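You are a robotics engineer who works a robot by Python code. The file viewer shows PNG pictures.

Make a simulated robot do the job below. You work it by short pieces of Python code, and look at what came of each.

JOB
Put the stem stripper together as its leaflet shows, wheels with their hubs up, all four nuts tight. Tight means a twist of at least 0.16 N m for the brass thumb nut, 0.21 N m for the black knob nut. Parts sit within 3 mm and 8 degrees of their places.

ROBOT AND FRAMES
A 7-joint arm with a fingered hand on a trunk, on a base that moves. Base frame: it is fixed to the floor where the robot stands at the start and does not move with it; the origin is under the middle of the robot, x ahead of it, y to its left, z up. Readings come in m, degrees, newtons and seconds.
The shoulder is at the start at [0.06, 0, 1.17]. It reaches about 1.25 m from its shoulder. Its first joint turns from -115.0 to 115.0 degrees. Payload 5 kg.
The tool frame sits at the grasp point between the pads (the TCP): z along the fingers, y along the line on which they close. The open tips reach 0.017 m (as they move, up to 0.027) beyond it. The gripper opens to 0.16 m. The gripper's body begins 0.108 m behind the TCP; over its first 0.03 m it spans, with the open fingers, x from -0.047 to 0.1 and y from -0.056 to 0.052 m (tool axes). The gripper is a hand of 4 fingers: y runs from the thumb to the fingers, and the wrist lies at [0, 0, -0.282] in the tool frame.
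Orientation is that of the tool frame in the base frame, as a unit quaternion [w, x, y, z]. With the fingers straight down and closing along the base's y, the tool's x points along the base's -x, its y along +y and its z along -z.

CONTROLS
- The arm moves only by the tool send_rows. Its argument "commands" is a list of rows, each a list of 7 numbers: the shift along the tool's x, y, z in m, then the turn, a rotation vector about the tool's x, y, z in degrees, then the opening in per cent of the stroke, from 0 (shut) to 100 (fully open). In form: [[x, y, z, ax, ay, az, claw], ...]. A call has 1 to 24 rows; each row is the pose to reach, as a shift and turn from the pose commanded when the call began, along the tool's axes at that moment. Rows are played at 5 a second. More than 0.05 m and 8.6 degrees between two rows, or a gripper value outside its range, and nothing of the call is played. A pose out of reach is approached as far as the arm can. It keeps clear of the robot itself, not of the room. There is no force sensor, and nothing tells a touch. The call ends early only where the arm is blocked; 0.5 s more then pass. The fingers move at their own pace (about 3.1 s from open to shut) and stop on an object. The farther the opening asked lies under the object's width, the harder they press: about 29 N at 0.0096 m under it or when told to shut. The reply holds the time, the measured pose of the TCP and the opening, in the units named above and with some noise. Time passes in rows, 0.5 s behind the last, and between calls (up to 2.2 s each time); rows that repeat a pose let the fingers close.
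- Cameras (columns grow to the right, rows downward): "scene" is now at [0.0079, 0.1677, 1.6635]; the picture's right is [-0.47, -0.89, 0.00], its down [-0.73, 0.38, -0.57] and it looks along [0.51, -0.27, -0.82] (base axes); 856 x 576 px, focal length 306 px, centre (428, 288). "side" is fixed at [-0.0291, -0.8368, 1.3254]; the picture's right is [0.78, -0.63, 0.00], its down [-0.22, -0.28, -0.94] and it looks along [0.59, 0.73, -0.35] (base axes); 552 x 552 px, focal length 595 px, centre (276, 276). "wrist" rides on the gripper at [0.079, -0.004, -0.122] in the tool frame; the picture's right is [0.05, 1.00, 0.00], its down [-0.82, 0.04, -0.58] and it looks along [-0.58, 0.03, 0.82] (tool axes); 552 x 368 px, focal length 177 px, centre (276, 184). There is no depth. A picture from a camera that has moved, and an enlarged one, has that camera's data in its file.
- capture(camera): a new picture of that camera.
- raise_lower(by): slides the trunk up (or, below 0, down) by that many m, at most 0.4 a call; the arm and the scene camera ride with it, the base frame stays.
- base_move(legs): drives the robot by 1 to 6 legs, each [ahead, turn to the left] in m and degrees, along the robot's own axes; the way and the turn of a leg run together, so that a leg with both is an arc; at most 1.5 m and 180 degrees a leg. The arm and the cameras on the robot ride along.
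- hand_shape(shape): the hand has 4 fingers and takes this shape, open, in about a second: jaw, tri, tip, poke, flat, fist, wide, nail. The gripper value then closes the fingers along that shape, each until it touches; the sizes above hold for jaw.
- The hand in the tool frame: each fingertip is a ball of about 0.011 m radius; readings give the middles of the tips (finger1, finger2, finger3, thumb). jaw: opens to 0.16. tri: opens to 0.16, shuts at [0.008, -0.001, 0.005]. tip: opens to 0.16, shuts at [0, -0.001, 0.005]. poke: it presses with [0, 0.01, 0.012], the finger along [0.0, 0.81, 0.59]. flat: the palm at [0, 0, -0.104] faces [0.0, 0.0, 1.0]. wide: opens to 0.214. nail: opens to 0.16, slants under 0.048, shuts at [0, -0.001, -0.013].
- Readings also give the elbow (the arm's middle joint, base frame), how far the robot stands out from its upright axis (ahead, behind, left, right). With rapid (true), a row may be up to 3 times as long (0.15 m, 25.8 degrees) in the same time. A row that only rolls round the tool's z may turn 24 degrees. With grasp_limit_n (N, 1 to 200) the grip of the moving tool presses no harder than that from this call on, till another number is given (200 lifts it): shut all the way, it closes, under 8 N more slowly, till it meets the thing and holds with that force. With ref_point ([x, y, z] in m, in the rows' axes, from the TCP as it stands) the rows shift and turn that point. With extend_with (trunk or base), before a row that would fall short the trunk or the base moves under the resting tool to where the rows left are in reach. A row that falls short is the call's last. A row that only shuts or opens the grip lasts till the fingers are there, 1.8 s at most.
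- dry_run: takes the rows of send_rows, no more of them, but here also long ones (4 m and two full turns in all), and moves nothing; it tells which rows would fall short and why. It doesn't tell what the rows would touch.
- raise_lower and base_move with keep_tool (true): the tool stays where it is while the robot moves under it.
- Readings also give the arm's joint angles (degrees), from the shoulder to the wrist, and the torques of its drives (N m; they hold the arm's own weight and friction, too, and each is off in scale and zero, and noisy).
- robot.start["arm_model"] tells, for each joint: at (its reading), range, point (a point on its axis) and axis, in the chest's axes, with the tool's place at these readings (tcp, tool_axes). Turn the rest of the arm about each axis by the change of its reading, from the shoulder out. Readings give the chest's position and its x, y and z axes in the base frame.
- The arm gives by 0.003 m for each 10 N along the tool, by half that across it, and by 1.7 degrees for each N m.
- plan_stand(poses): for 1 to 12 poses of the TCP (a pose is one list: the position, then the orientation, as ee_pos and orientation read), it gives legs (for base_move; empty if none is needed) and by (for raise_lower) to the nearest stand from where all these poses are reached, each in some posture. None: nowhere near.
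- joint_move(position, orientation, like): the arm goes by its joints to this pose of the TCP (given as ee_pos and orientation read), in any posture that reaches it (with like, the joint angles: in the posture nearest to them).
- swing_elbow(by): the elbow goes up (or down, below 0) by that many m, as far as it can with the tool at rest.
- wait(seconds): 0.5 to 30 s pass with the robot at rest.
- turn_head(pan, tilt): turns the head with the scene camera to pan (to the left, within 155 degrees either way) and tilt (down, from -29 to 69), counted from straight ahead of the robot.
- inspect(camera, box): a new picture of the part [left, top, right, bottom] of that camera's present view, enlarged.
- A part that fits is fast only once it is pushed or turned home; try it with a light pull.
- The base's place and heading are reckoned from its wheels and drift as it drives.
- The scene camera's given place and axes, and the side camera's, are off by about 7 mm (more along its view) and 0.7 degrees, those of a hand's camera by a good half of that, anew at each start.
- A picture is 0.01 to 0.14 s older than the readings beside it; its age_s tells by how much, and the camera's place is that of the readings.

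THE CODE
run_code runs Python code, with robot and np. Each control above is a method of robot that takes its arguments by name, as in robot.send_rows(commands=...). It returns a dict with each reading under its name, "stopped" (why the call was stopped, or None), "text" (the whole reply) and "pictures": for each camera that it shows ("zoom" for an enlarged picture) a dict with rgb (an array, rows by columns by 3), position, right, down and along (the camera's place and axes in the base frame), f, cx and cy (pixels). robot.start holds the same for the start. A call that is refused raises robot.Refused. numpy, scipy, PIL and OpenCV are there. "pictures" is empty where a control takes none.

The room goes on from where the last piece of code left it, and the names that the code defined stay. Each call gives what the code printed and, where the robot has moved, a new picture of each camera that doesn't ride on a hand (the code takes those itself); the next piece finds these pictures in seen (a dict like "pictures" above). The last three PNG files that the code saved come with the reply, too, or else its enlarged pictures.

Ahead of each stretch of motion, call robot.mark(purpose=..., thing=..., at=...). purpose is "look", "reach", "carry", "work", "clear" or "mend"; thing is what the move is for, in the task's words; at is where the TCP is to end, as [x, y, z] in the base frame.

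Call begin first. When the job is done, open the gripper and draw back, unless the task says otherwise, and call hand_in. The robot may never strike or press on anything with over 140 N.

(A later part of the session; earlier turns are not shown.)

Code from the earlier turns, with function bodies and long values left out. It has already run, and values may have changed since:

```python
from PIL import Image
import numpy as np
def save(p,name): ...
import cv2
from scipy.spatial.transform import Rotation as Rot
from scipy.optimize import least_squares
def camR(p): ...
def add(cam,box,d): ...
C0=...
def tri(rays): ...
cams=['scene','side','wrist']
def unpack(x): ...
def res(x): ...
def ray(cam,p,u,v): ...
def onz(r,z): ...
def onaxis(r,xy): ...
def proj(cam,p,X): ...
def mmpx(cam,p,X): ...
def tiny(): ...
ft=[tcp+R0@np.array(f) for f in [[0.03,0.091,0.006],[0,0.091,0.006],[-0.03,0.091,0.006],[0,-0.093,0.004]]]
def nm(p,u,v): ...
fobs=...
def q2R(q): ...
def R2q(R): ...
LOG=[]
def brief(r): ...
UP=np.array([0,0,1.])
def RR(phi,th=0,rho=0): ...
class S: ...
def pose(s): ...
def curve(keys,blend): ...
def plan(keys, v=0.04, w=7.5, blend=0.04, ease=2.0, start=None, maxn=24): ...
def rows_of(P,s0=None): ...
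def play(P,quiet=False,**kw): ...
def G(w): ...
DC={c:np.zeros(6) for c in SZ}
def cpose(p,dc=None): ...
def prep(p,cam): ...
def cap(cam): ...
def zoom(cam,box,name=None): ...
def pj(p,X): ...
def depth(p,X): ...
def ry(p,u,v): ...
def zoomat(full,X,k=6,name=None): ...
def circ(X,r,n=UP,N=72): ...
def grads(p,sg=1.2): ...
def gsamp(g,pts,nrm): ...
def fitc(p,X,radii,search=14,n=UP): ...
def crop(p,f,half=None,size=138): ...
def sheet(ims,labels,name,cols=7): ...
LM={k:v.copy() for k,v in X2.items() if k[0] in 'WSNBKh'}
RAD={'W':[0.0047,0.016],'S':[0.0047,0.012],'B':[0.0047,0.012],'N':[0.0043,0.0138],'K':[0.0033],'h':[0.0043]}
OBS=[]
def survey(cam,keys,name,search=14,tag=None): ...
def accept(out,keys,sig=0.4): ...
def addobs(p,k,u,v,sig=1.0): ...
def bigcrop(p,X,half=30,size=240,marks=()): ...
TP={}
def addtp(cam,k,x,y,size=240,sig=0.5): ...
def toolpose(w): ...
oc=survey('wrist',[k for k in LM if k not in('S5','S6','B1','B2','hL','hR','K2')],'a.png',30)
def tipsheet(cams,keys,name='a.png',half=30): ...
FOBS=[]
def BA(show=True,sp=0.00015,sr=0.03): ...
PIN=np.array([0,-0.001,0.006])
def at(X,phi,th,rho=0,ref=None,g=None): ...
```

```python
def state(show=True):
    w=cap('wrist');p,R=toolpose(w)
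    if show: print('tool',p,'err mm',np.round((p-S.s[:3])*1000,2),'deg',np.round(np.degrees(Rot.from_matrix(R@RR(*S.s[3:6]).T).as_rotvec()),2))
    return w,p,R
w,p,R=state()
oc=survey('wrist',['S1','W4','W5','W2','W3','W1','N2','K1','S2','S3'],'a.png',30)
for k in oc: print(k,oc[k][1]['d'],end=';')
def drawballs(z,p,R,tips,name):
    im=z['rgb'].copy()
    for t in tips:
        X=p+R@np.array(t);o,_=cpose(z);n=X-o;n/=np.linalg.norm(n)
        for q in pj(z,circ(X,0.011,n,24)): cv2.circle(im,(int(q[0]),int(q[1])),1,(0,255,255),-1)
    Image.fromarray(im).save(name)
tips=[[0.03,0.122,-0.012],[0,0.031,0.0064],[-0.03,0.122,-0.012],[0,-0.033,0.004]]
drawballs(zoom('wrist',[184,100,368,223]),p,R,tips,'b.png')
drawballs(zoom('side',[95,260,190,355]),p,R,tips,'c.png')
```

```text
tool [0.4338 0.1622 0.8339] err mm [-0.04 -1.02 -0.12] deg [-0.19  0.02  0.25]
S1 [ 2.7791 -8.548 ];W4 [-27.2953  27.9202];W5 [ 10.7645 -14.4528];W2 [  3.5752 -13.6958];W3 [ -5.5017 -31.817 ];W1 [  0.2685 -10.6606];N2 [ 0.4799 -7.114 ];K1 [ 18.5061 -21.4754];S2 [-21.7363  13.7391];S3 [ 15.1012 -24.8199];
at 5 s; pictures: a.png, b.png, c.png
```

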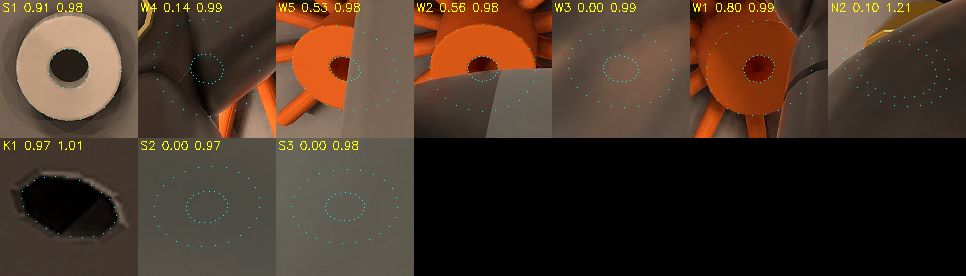

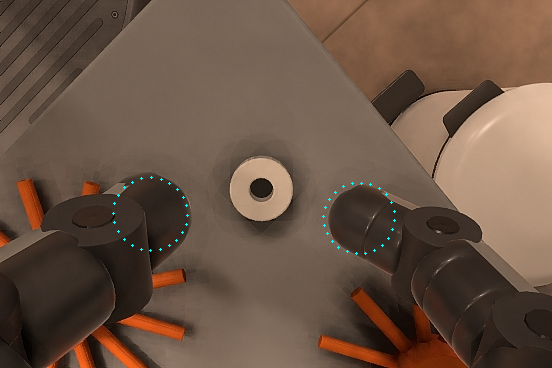

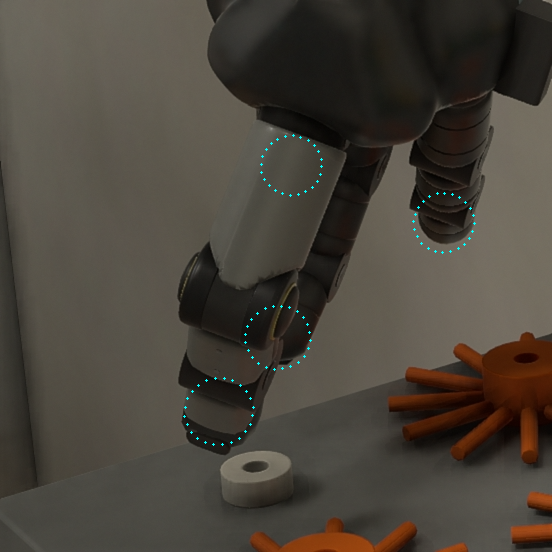

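```python
accept(oc,['S1','W1','K1'],0.5);accept(oc,['W5','W2'],0.8)
BA(2)
print(oc['S1'][1]['s'])
drawballs(zoom('scene',[300,285,443,381]),p,R,tips,'a.png')
drawballs(cap('wrist'),p,R,tips,'b.png')
drawballs(zoom('side',[70,150,270,350]),p,R,tips,'c.png')
```

```text
cost 29.263868183041886 239
scene [ 0.63 -3.69 -0.96  0.14 -0.25  0.27] +- [1.32 0.99 1.1  0.05 0.08 0.09]
side [ 2.21 -4.78 -5.14  0.1   0.19  0.05] +- [2.4  0.8  1.73 0.02 0.1  0.04]
wrist [  4.05   2.12 -15.65  -0.24   0.08   0.54] +- [0.55 0.45 0.67 0.05 0.07 0.1 ]
B1 [ 0.6915 -0.1903  0.8059] [1.12 0.87 0.84]
B2 [ 0.7574 -0.1939  0.8059] [1.18 0.91 0.84]
K2 [ 0.8329 -0.3507  0.7991] [1.5  1.12 0.85]
N1 [0.6356 0.1394 0.7959] [0.59 0.59 0.84]
N2 [ 0.4278 -0.1531  0.7959] [0.95 0.84 0.84]
S1 [0.4309 0.1649 0.7909] [0.48 0.56 0.85]
S2 [0.6387 0.0552 0.7909] [0.7  0.63 0.85]
S3 [ 0.649  -0.0419  0.7909] [0.85 0.71 0.85]
S6 [ 0.8417 -0.2555  0.7909] [1.37 1.04 0.85]
W1 [0.5386 0.1638 0.8009] [0.5  0.53 0.83]
W2 [0.5215 0.0487 0.8009] [0.65 0.61 0.83]
W3 [ 0.5212 -0.0656  0.8009] [0.83 0.71 0.83]
W4 [0.4104 0.0746 0.8009] [0.59 0.64 0.83]
W5 [ 0.4047 -0.0461  0.801 ] [0.77 0.75 0.83]
W6 [0.7709 0.1148 0.8009] [0.74 0.73 0.83]
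hR [ 0.7403 -0.4483  0.7998] [1.61 1.17 0.85]
K1 [ 0.4023 -0.2801  0.7991] [1.16 1.   0.84]
S4 [ 0.6576 -0.1166  0.7909] [0.98 0.78 0.85]
hL [ 0.7417 -0.2421  0.7998] [1.26 0.94 0.86]
poL [ 0.5521 -0.1907  1.0082] [1.02 0.82 0.69]
shL [ 0.5515 -0.2577  0.9722] [1.14 0.9  0.71]
shR [ 0.551  -0.3298  0.9721] [1.27 0.99 0.72]
poR [ 0.5505 -0.3968  1.0081] [1.41 1.08 0.7 ]
views [[-0.01  0.   -0.   -0.   -0.    0.  ]
 [ 0.01 -0.01  0.    0.    0.    0.  ]
 [-0.03  0.13 -0.14 -0.06 -0.04 -0.02]
 [ 0.08 -0.28  0.39  0.1   0.14  0.02]
 [-0.03  0.09 -0.12 -0.01 -0.02  0.01]]
[0.9549 0.9847]
at 5 s; pictures: a.png, b.png, c.png
```

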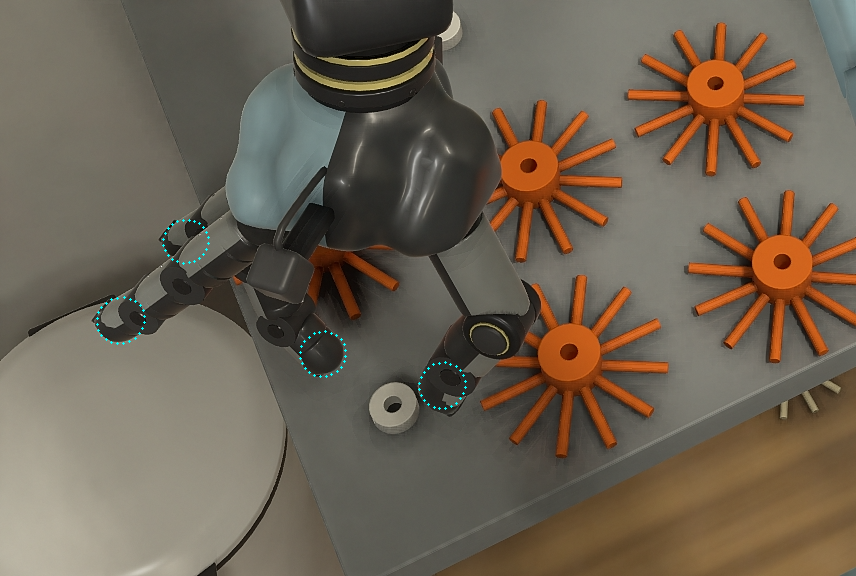

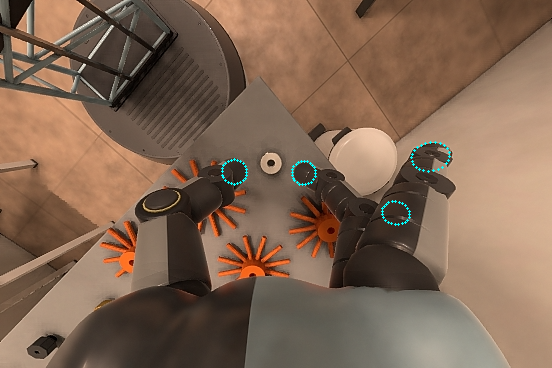

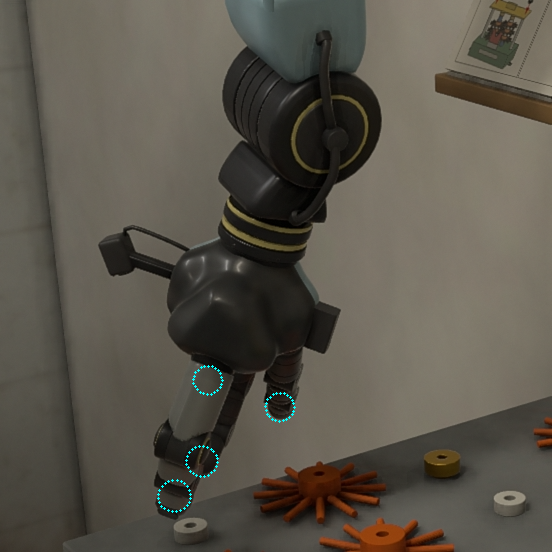

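```python
def ang(R,near=None):
    x=R[:,0];phi=np.degrees(np.arctan2(x[1],x[0]));th=np.degrees(np.arcsin(-x[2]))
    near=S.s[3] if near is None else near; phi+=360*np.round((near-phi)/360)
    M=RR(phi,th).T@R; return np.array([phi,th,np.degrees(np.arctan2(M[2,1],M[1,1]))])
ERR=[]
S.ep=np.zeros(3);S.eR=np.eye(3)
def state(show=True,upd=True):
    w=cap('wrist');p,R=toolpose(w);ep=p-S.s[:3];eR=R@RR(*S.s[3:6]).T
    if upd: S.ep,S.eR=ep,eR;ERR.append((S.s.copy(),ep,np.degrees(Rot.from_matrix(eR).as_rotvec())))
    if show: print('tool',p,np.round(ang(R),2),'err mm',np.round(ep*1000,2),'deg',np.round(np.degrees(Rot.from_matrix(eR).as_rotvec()),2))
    return w,p,R
def at(X,phi,th,rho=0,ref=None,g=None):
    ref=PIN if ref is None else ref;R=RR(phi,th,rho)
    return np.r_[np.asarray(X)-R@ref-S.ep,ang(S.eR.T@R,phi),S.g if g is None else g]
w,p,R=state()
za=zoom('scene',[300,285,443,381])
def tl(X): return R.T@(X-p)
for n,a,b in [('th mid',(487,337),(162,201)),('th dist',(451,376),(202,172)),('f2 dist',(276,329),(330,174)),('f1 dist',(136,317),(441,154)),('f1 mid',(181,286),(440,180))]:
    X,e=tri([ry(za,*a),ry(w,*b)]);print(n,tl(X),e[0])
ZT=LM['S1'][2]-0.009
X=onz(ry(oc['S1'][0],*oc['S1'][1]['uv']),LM['S1'][2]);print(X,LM['S1'])
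r=play(plan([at([X[0],X[1],ZT+0.0135],135,-20)],v=0.01))
```

```text
tool [0.4338 0.1622 0.8339] [135.19 -19.88   0.16] err mm [-0.04 -1.02 -0.12] deg [-0.19  0.02  0.25]
th mid [ 0.0155 -0.0629 -0.0557] 0.00018204214958327796
th dist [ 0.0207 -0.0473 -0.0297] 0.0003884098498015178
f2 dist [ 0.0206  0.0429 -0.0267] 0.00023635410097000708
f1 dist [ 0.0445  0.1021 -0.0368] 0.000872415422062972
f1 mid [ 0.0478  0.0728 -0.0709] 0.0011013145549304648
[0.4308 0.1653 0.7909] [0.4309 0.1649 0.7909]
t 7.2 stopped None pos [0.4321, 0.1651, 0.8] q [-0.16, 0.378, 0.909, 0.068] w 0.0434
 tips [[0.0295, 0.1156, -0.0071], [0.0005, 0.0306, 0.0064], [-0.03, 0.1224, -0.0121], [0.0, -0.034, 0.004]]
 j [4.2, 42.7, 18.3, 133.1, 14.4, 17.5, -48.4] tq [-2.14, -37.56, 6.66, -4.87, 0.27, 0.2, -0.47] chest 1.17 elbow [0.4291, -0.0133, 1.5061]
 err mm [-0.8898 -0.4393 -1.1912] deg [-0.0604 -0.0698  0.0596]
at 7 s; pictures: scene, side, 217_zoom.png
```

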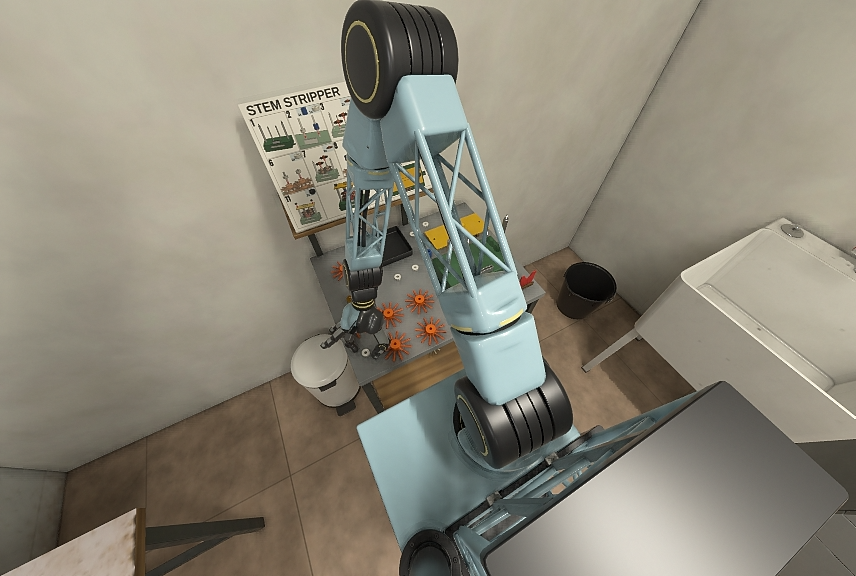

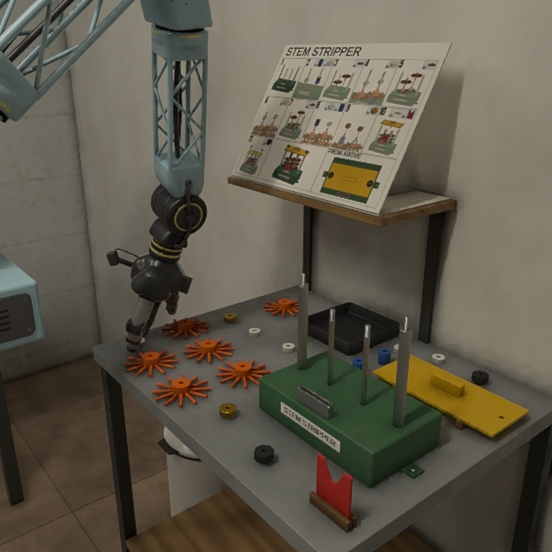

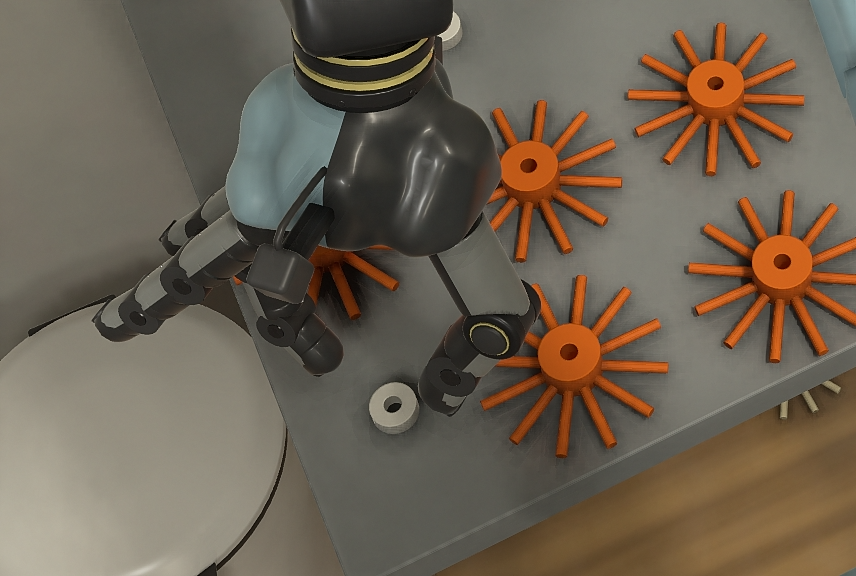

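```python
w,p,R=state()
drawballs(zoom('wrist',[214,130,338,213]),p,R,tips,'a.png')
zoom('side',[95,290,187,382],'b.png')
drawballs(zoom('scene',[300,295,443,391]),p,R,tips,'c.png')
```

```text
tool [0.4322 0.1652 0.8015] [134.82 -20.1   -0.11] err mm [-0.76 -0.29  0.31] deg [-0.04  0.01  0.02]
at 7 s; pictures: a.png, b.png, c.png
```

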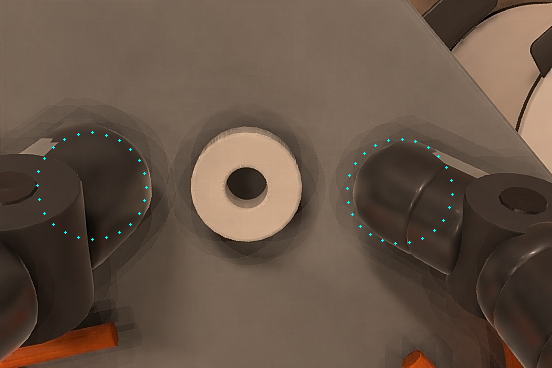

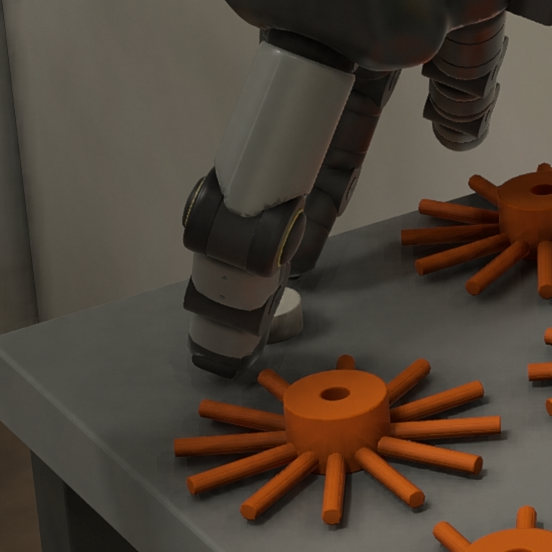

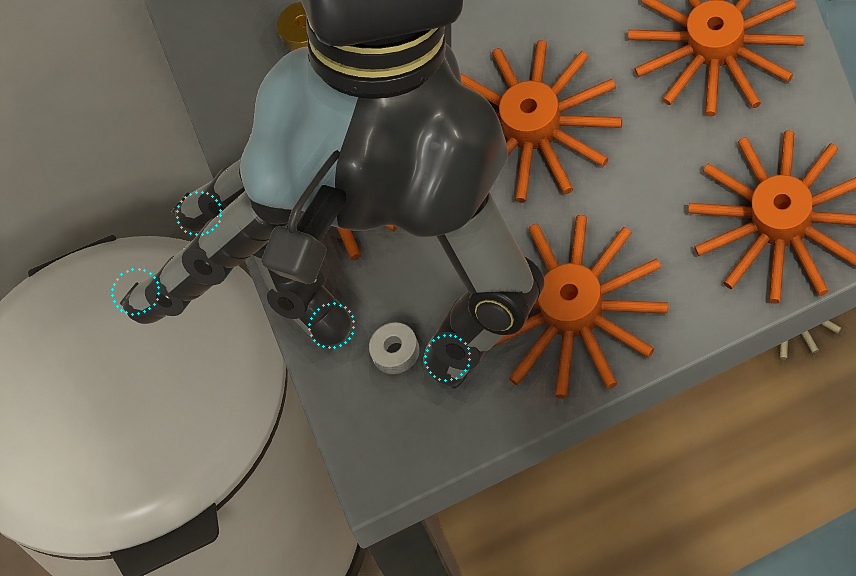

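```python
oc=survey('wrist',['S1'],'t.png',20);accept(oc,['S1'],0.5)
X=onz(ry(oc['S1'][0],*oc['S1'][1]['uv']),LM['S1'][2]);print(X,oc['S1'][1]['s'])
a=at([X[0],X[1],ZT+0.0115],135,-20);b=a.copy();b[6]=0
r=play([a,a,b,b],grasp_limit_n=8)
```

```text
[0.4307 0.165  0.7909] [0.9711 1.0013]
t 8.9 stopped None pos [0.4315, 0.1627, 0.8003] q [-0.163, 0.378, 0.909, 0.063] w 0.0249
 tips [[0.0308, 0.12, -0.0116], [-0.0006, 0.0198, 0.0064], [-0.0309, 0.1205, -0.0106], [0.0005, -0.0304, 0.0052]]
 j [3.8, 42.7, 17.7, 132.9, 14.2, 18.2, -48.1] tq [-2.94, -35.81, 6.35, -7.64, 0.19, -1.18, -0.56] chest 1.1701 elbow [0.4287, -0.008, 1.5112]
 err mm [-2.1276 -1.8004  1.5462] deg [-0.3076  0.4511 -0.0493]
at 9 s; pictures: scene, side, t.png
```

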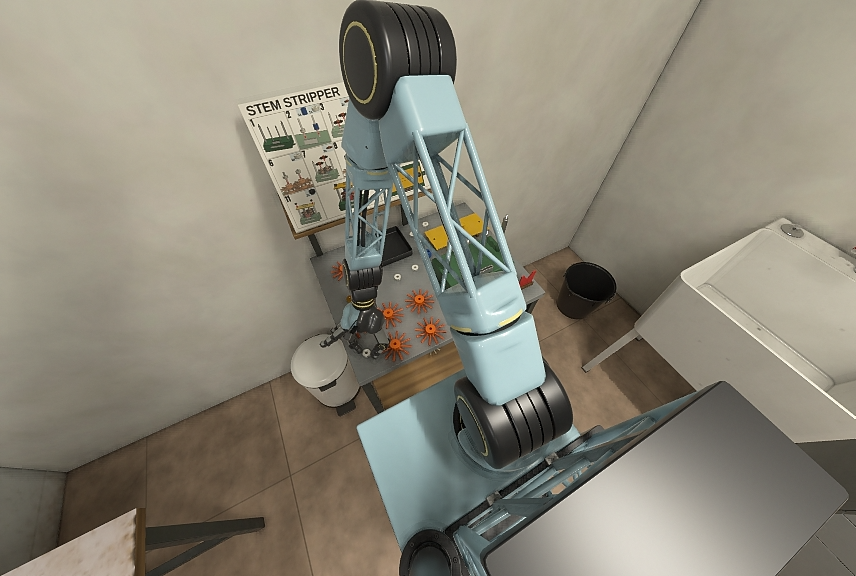

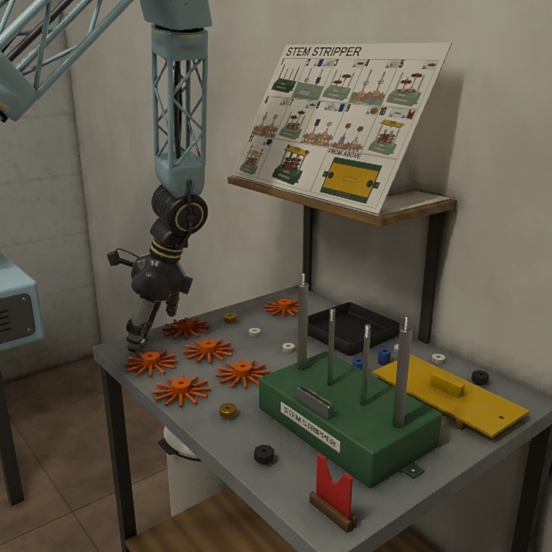

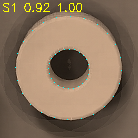

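```python
w,p,R=state()
drawballs(zoom('wrist',[225,140,317,201]),p,R,S.r['fingertips'],'a.png')
zoom('side',[95,290,187,382],'b.png')
```

```text
tool [0.4324 0.1622 0.8014] [134.77 -20.1    0.42] err mm [-1.23 -2.34  2.62] deg [-0.25  0.36 -0.06]
at 9 s; pictures: a.png, b.png
```

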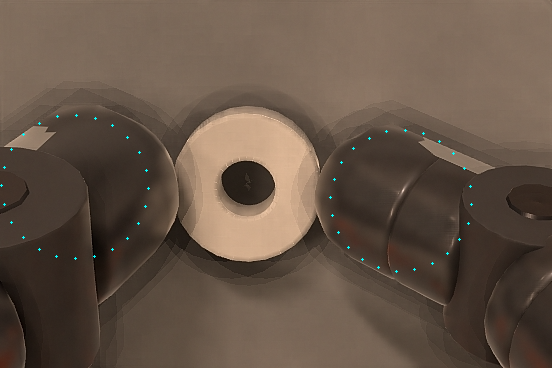

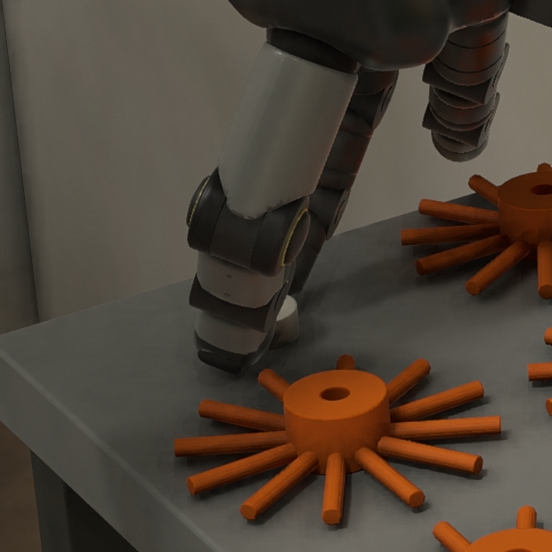

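```python
robot.mark(purpose='carry',thing='white spacer',at=[0.5515,-0.2577,0.86])
s0=np.r_[S.s,0]
r=play([s0+[0,0,dz,0,0,0,0] for dz in (0.004,0.011,0.019,0.027)])
```

```text
t 10.5 stopped None pos [0.4342, 0.165, 0.8255] q [-0.159, 0.378, 0.909, 0.069] w 0.0023
 tips [[0.0308, 0.12, -0.0116], [0.0004, 0.0066, 0.006], [-0.0298, 0.1237, -0.0147], [0.0, -0.0184, 0.0044]]
 j [4.6, 39.4, 18.7, 133.7, 14.5, 20.1, -47.7] tq [-2.17, -36.18, 6.52, -6.08, 0.24, 0.37, -0.43] chest 1.17 elbow [0.412, -0.0125, 1.5304]
 err mm [ 0.5724  0.4996 -0.2538] deg [ 0.1452 -0.2252 -0.1904]
at 10 s; pictures: scene, side
```

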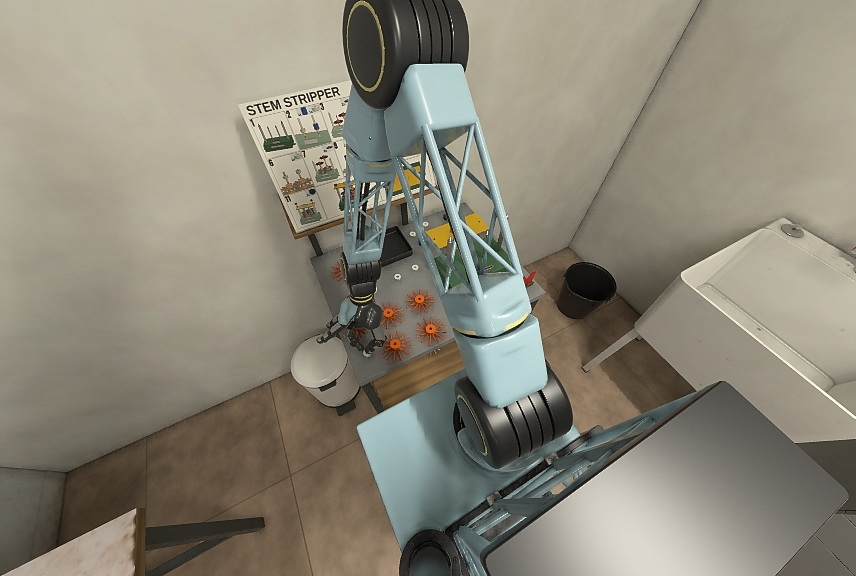

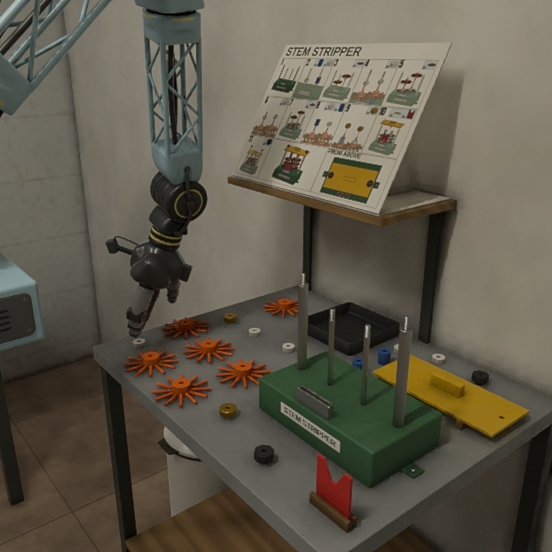

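```python
w,p,R=state()
drawballs(zoom('wrist',[225,140,317,201]),p,R,S.r['fingertips'],'a.png')
zoom('side',[95,280,187,372],'b.png')
zoom('scene',[300,295,443,391],'c.png')
```

```text
tool [0.434  0.1643 0.826 ] [134.84 -20.07  -0.28] err mm [ 0.41 -0.15  0.28] deg [ 0.19 -0.13 -0.24]
at 10 s; pictures: a.png, b.png, c.png
```

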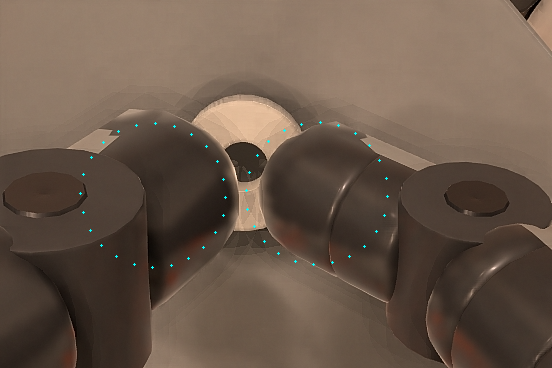

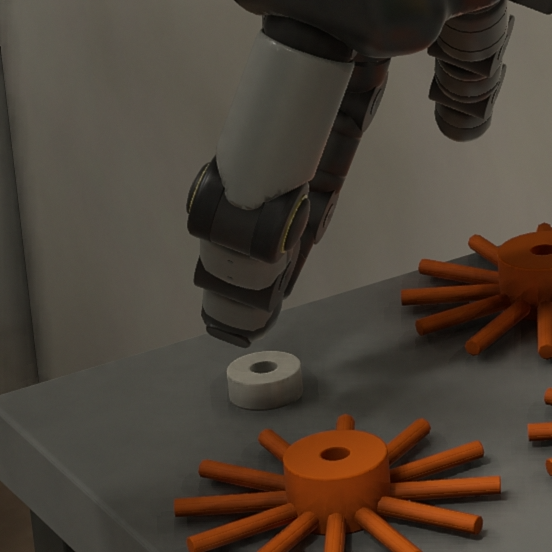

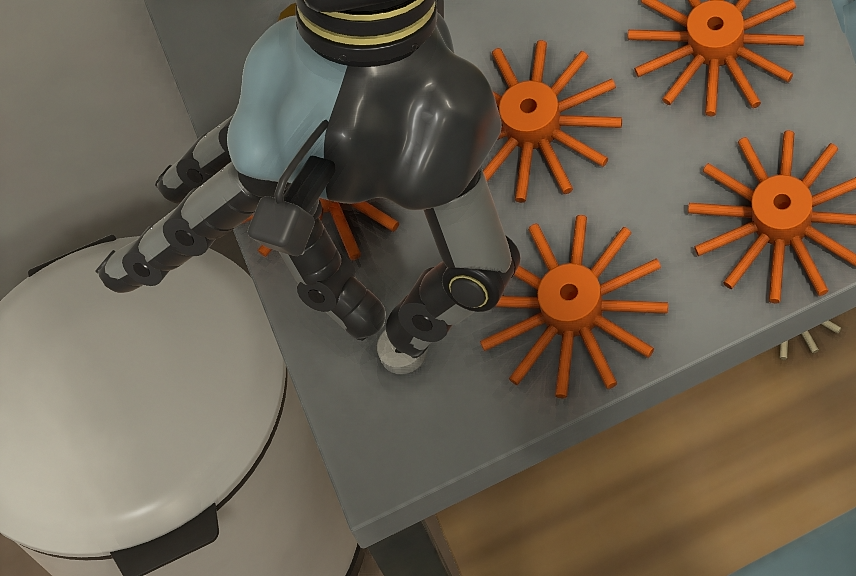

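```python
robot.mark(purpose='mend',thing='white spacer',at=[0.43,0.162,0.79])
r=robot.hand_shape(shape='nail');LOG.append(r);brief(r);S.g=100.
a=np.r_[S.s,G(0.036)]
r=play([a,a],grasp_limit_n=200)
```

```text
t 11.4 stopped None pos [0.4343, 0.165, 0.8254] q [-0.16, 0.378, 0.909, 0.068] w 0.1595
 tips [[0.0303, 0.1245, -0.0141], [0.0005, 0.0852, 0.0079], [-0.0297, 0.1247, -0.0147], [0.0, -0.0864, 0.0078]]
 j [4.6, 39.5, 18.7, 133.7, 14.5, 20.1, -47.7] tq [-2.06, -36.83, 6.53, -5.96, 0.27, 0.32, -0.44] chest 1.17 elbow [0.4089, -0.0148, 1.5285]
t 14.9 stopped None pos [0.4343, 0.165, 0.8253] q [-0.16, 0.378, 0.909, 0.068] w 0.0366
 tips [[0.0298, 0.1251, -0.0153], [0.0005, 0.0278, -0.0123], [-0.03, 0.1246, -0.0138], [0.0001, -0.0307, -0.0141]]
 j [4.6, 39.5, 18.7, 133.7, 14.5, 20.1, -47.7] tq [-2.01, -36.69, 6.47, -5.75, 0.27, 0.28, -0.45] chest 1.17 elbow [0.4089, -0.0148, 1.5285]
 err mm [ 0.6724  0.4996 -0.4538] deg [ 0.0841 -0.0777 -0.1643]
at 15 s; pictures: scene, side
```

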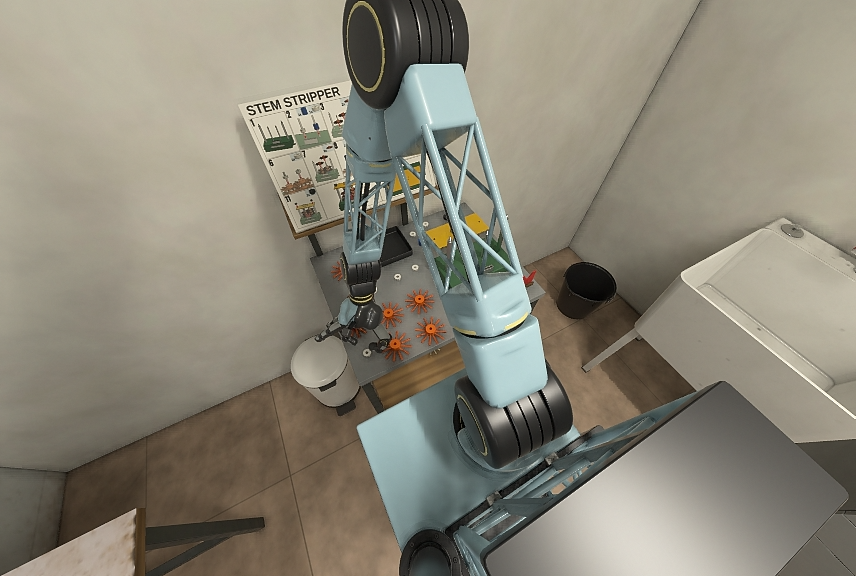

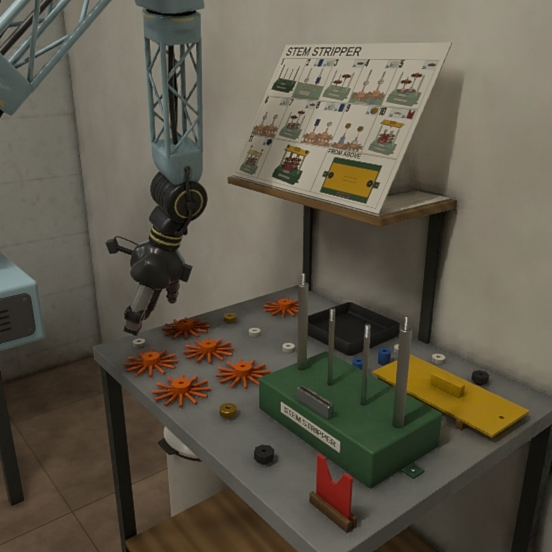

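```python
w,p,R=state()
drawballs(zoom('wrist',[200,130,352,231]),p,R,S.r['fingertips'],'a.png')
zoom('side',[95,265,187,357],'b.png')
zoom('scene',[300,295,443,391],'c.png')
```

```text
tool [0.4341 0.1643 0.8259] [134.83 -20.08  -0.27] err mm [ 0.46 -0.15  0.17] deg [ 0.19 -0.11 -0.24]
at 15 s; pictures: a.png, b.png, c.png
```

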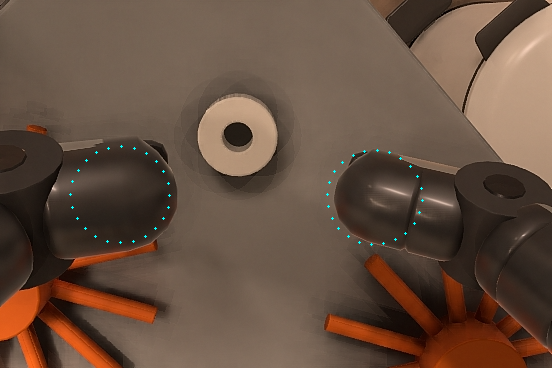

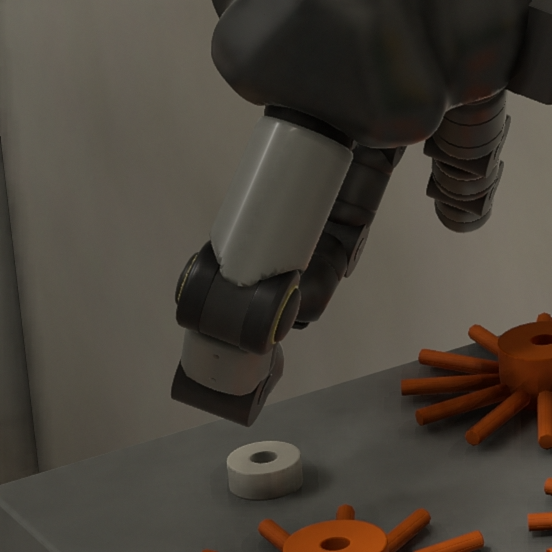

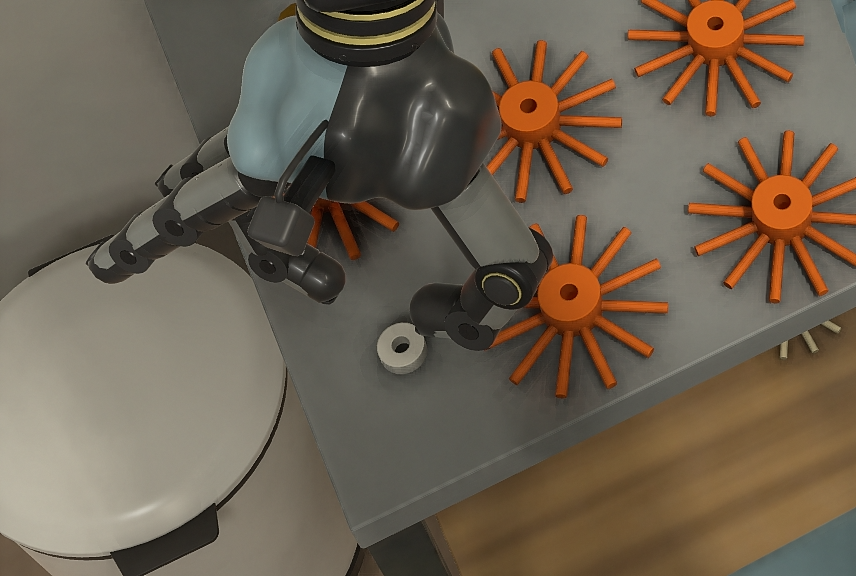

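```python
def drawpts(z,P,name,col=(0,255,255)):
    im=z['rgb'].copy()
    for q in pj(z,P):
        if np.all(np.abs(q)<5000): cv2.circle(im,(int(q[0]),int(q[1])),1,col,-1)
    Image.fromarray(im).save(name)
z=zoom('side',[85,170,235,320])
Gd=np.array([[x,0,zz] for x in np.arange(-0.08,0.121,0.02) for zz in np.arange(-0.3,0.01,0.02)])
im=z['rgb'].copy();im=np.clip(im*1.6,0,255).astype('uint8');z['rgb']=im
drawpts(z,p+Gd@R.T,'a.png')
def ony(rr,y=0):
    o,d=rr;o=R.T@(o-p);d=R.T@d;return o+d*(y-o[1])/d[1]
print(pj(z,p+np.array([[0,0,-0.1],[0.1,0,-0.1],[0,0,-0.2],[0.1,0,-0.14]])@R.T))
o,_=cpose(w);print('true cam',R.T@(o-p))
```

```text
[[248.3071 407.9419]
 [ 68.4565 339.5436]
 [300.51   237.8598]
 [ 86.6182 271.7947]]
true cam [ 0.0866  0.0001 -0.1343]
at 15 s; pictures: a.png
```

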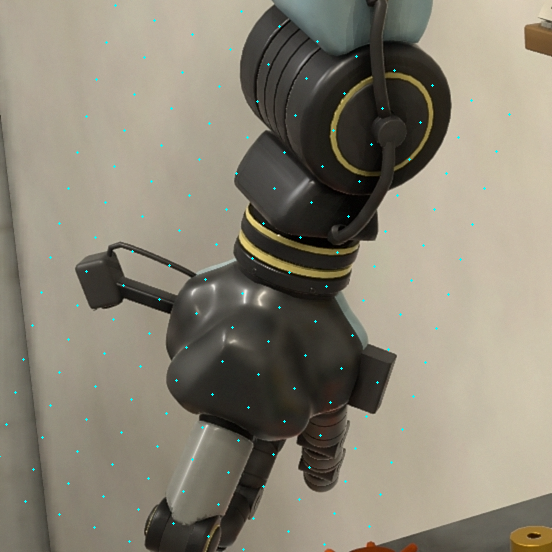

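```python
oc=survey('wrist',['S1'],'t.png',30);print(oc['S1'][1]['q'])
X=onz(ry(oc['S1'][0],*oc['S1'][1]['uv']),LM['S1'][2]);print(X)
LM['S1a']=X.copy()
S.ep=np.zeros(3);S.eR=np.eye(3)
NP=np.array([0,-0.001,-0.010])
k1=at([X[0],X[1],ZT+0.022],138,-10,ref=NP);k2=at([X[0],X[1],ZT+0.0108],138,-10,ref=NP)
r=play(plan([k1,k2],v=0.008,w=4,blend=0.005))
```

```text
0.9444444444444444
[0.4293 0.161  0.7909]
t 16.9 stopped None pos [0.4288, 0.1632, 0.7814] q [-0.082, 0.356, 0.93, 0.029] w 0.0362
 tips [[0.0298, 0.1251, -0.0153], [0.0005, 0.0278, -0.0123], [-0.03, 0.1246, -0.0138], [0.0001, -0.0307, -0.0141]]
 j [-8.5, 41.7, 10.2, 136.1, 11.1, 8.2, -42.8] tq [-2.34, -37.32, 4.69, -4.4, 0.17, -0.07, -0.41] chest 1.17 elbow [0.4184, 0.0621, 1.5116]
 err mm [ 0.0851  0.3297 -1.4818] deg [-0.2028  0.1556  0.129 ]
at 17 s; pictures: scene, side, t.png
```

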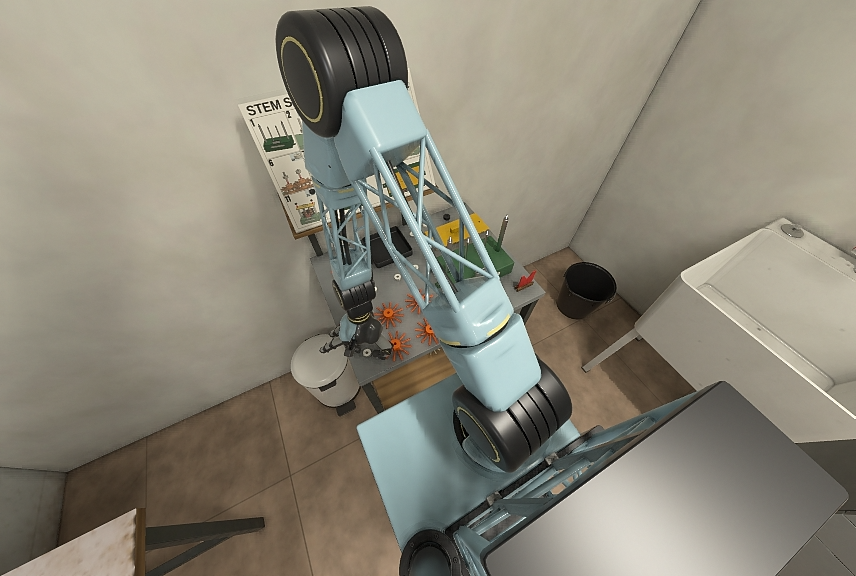

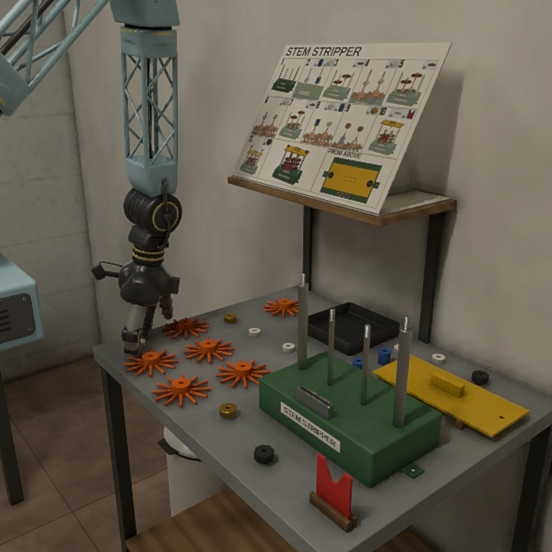

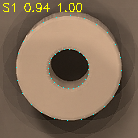

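```python
w,p,R=state()
drawballs(zoom('wrist',[215,135,337,216]),p,R,S.r['fingertips'],'a.png')
zoom('side',[95,285,187,377],'b.png')
oc=survey('wrist',['S1'],'t.png',30);print(oc['S1'][1]['q'])
X=onz(ry(oc['S1'][0],*oc['S1'][1]['uv']),LM['S1'][2]);print(X,tl(X))
```

```text
tool [0.4288 0.1622 0.7838] [137.79  -9.87   0.19] err mm [ 0.06 -0.69  0.88] deg [-0.23  0.03 -0.18]
0.8958333333333334
[0.4294 0.1607 0.7909] [-0.0002 -0.0007 -0.0073]
at 17 s; pictures: a.png, b.png, t.png
```

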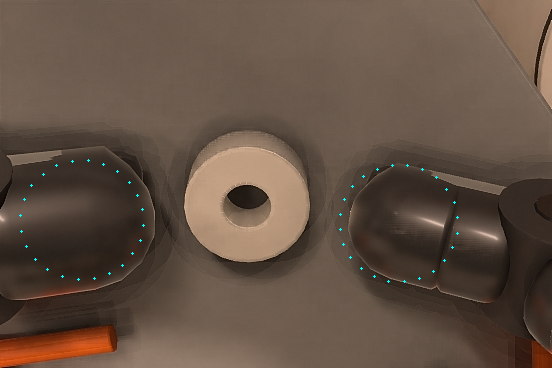

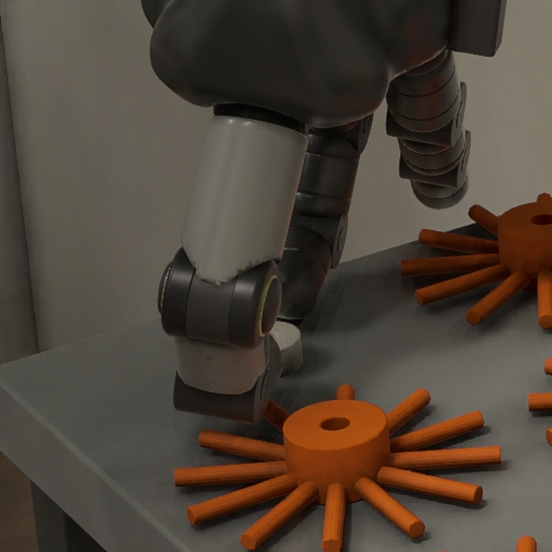

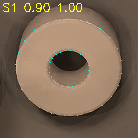

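```python
a=np.r_[S.s,S.g]+[0,0,-0.003,0,0,0,0];b=a.copy();b[6]=0
r=play([a,a,b,b,b],grasp_limit_n=5)
```

```text
t 18.5 stopped None pos [0.4287, 0.1628, 0.7805] q [-0.082, 0.356, 0.93, 0.029] w 0.0195
 tips [[0.0298, 0.1251, -0.0153], [-0.0005, 0.0187, -0.0121], [-0.03, 0.1246, -0.0138], [-0.0005, -0.0232, -0.0138]]
 j [-8.5, 42.0, 10.2, 136.1, 11.1, 7.9, -42.8] tq [-2.56, -36.15, 4.46, -4.3, 0.14, -0.05, -0.37] chest 1.1701 elbow [0.4149, 0.0632, 1.5141]
 err mm [-0.0149 -0.0703  0.6182] deg [-0.2028  0.1556  0.129 ]
at 19 s; pictures: scene, side
```

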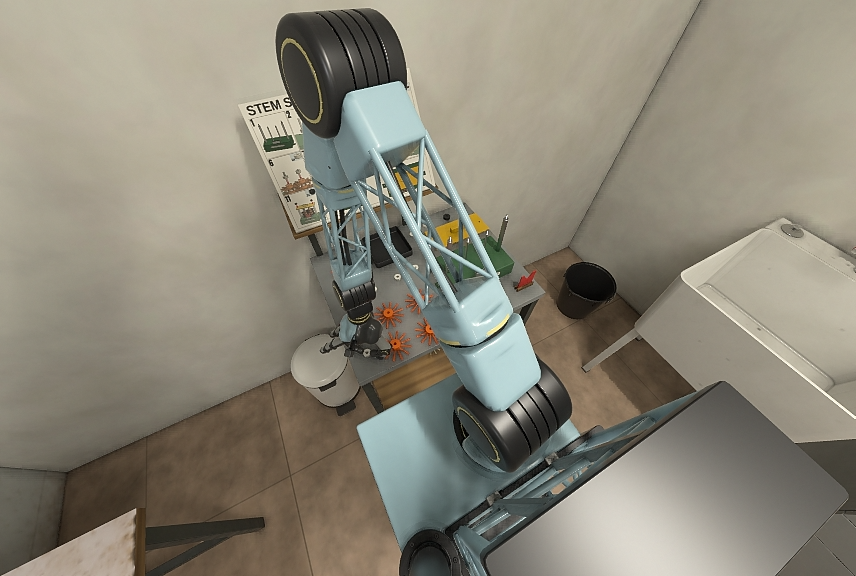

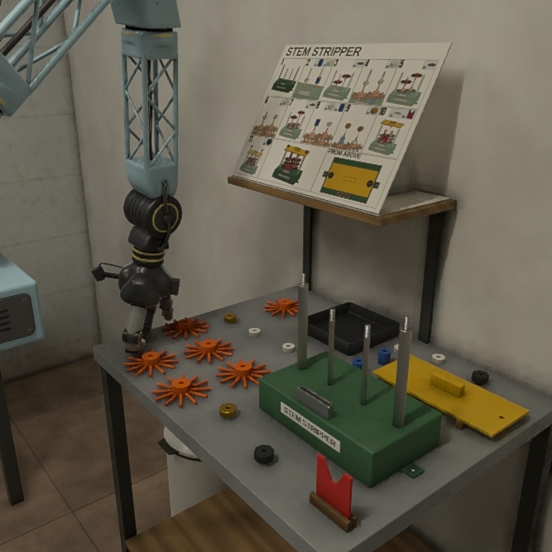

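```python
w,p,R=state()
drawballs(zoom('wrist',[225,150,317,211]),p,R,S.r['fingertips'],'a.png')
zoom('side',[95,285,187,377],'b.png')
zoom('scene',[300,295,443,391],'c.png')
```

```text
tool [0.4289 0.1624 0.7801] [137.95  -9.77   0.13] err mm [ 0.21 -0.43  0.18] deg [-0.25 -0.08 -0.03]
at 19 s; pictures: a.png, b.png, c.png
```

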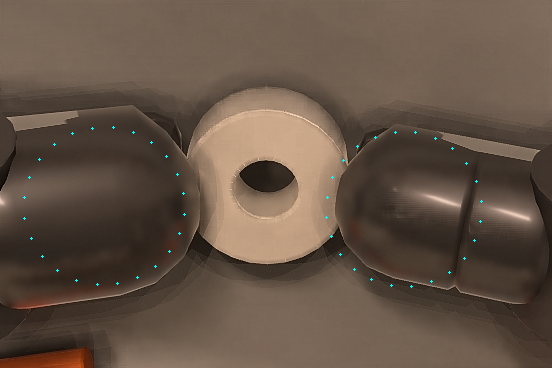

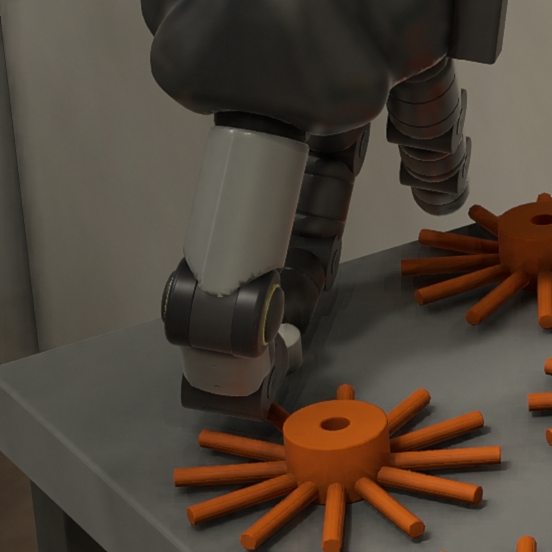

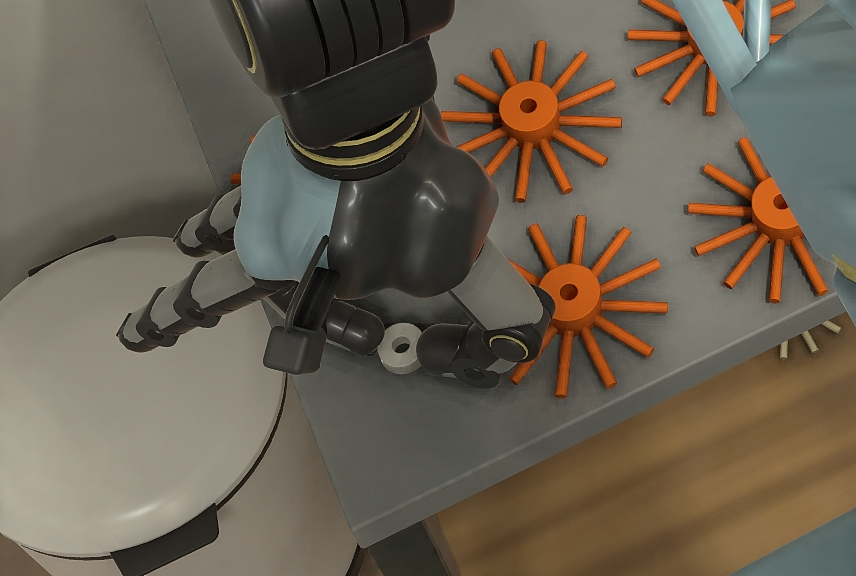

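```python
def overlay(z,p,R,tips,circs=(),name='a.png',up=1,box=None,gain=1.0):
    im=np.clip(z['rgb']*gain,0,255).astype('uint8');l,t=0,0
    if box: l,t,rr,b=box;im=im[t:b,l:rr]
    im=cv2.resize(im,None,fx=up,fy=up,interpolation=cv2.INTER_CUBIC)
    def dots(P,col):
        for q in pj(z,P):
            if np.all(np.abs(q)<5000): cv2.circle(im,(int((q[0]-l)*up),int((q[1]-t)*up)),1,col,-1)
    for i,tp in enumerate(tips):
        X=p+R@np.array(tp);o,_=cpose(z);n=X-o;n/=np.linalg.norm(n);dots(circ(X,0.0125 if i==3 else 0.0105,n,24),(0,255,255))
    for c in circs: dots(circ(*c,N=24),(255,0,0))
    Image.fromarray(im).save(name)
zs=zoom('scene',[300,295,443,391]);zw=zoom('wrist',[225,150,317,211]);zd=zoom('side',[95,285,187,377])
fs=fitc(zs,X,RAD['S']);fw=fitc(zw,X,RAD['S']);print(fs['d'],fs['s'],fs['q'],fw['d'],fw['s'],fw['q'])
print(tri([ry(zs,*fs['uv']),ry(zw,*fw['uv'])]))
cs=[(X,0.012,UP),(X-[0,0,0.009],0.012,UP)]
overlay(zs,p,R,S.r['fingertips'],cs,'a.png',3,(290,260,560,420),1.5)
overlay(zw,p,R,S.r['fingertips'],cs,'b.png',2,(80,60,460,320),1.5)
overlay(zd,p,R,S.r['fingertips'],cs,'c.png',3,(140,250,360,450),2)
```

```text
[-0.2038  1.5222] [0.9603 1.0023] 0.8263888888888888 [ 1.3284 -5.6869] [0.9526 1.0063] 0.7361111111111112
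(array([0.4292, 0.1611, 0.7899]), [np.float64(8.701012229806955e-06), np.float64(8.70101222997131e-06)])
at 19 s; pictures: a.png, b.png, c.png
```

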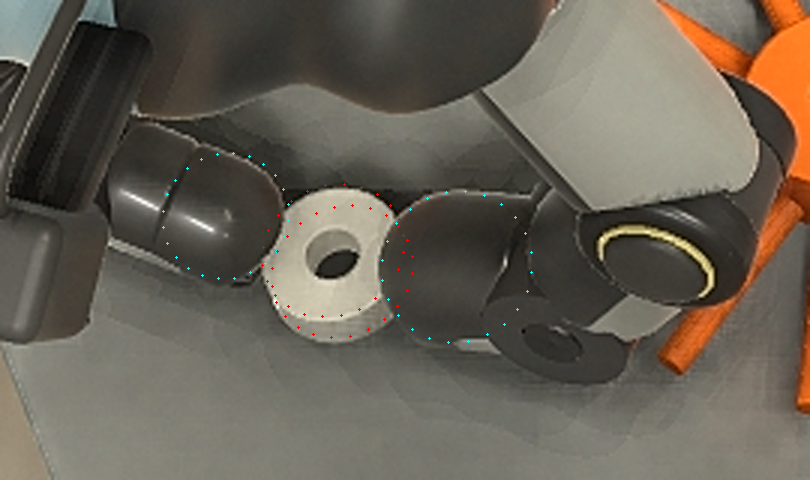

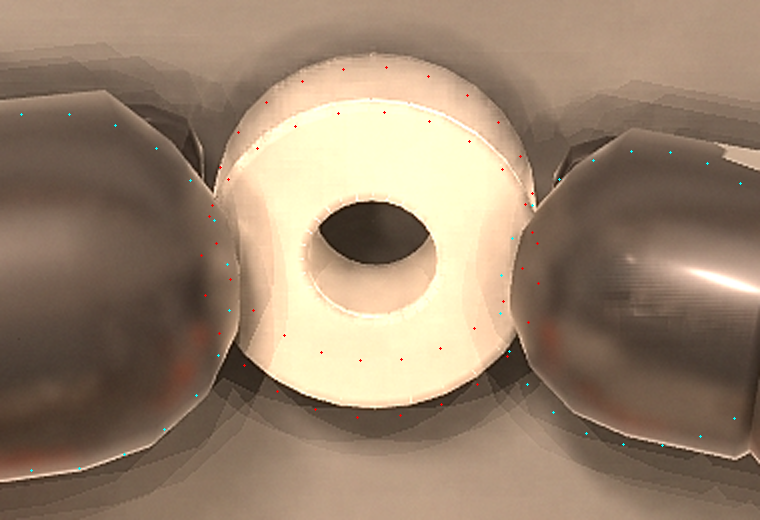

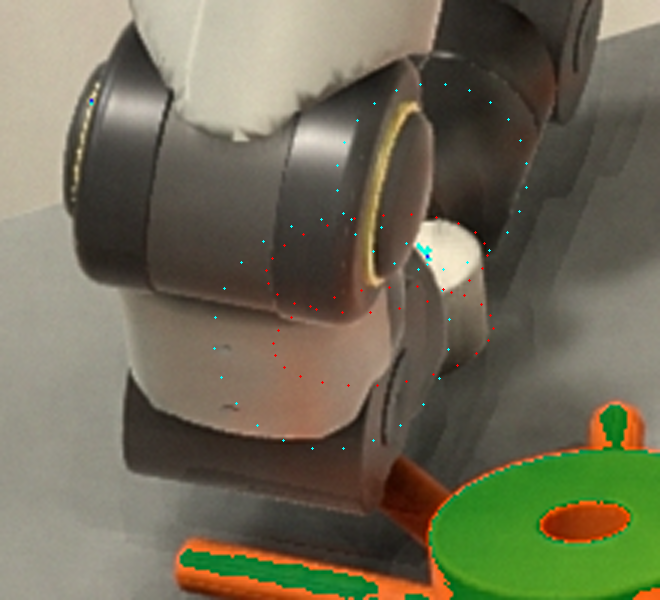

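```python
robot.mark(purpose='carry',thing='white spacer',at=[0.5515,-0.2577,0.88])
s0=np.r_[S.s,0]
r=play([s0+[0,0,dz,0,0,0,0] for dz in (0.005,0.013,0.021,0.029)])
```

```text
t 19.9 stopped None pos [0.4293, 0.1631, 0.8098] q [-0.082, 0.356, 0.93, 0.029] w 0.0167
 tips [[0.03, 0.1011, 0.0008], [0.0001, 0.0182, -0.0123], [-0.0297, 0.1054, -0.0003], [-0.0005, -0.0232, -0.0138]]
 j [-8.6, 37.9, 10.2, 136.9, 11.1, 11.1, -42.1] tq [-1.6, -36.34, 4.5, -5.69, 0.08, 0.08, -0.47] chest 1.17 elbow [0.3941, 0.0594, 1.5362]
 err mm [0.5851 0.2297 0.9182] deg [-0.2028  0.1556  0.129 ]
at 20 s; pictures: scene, side
```

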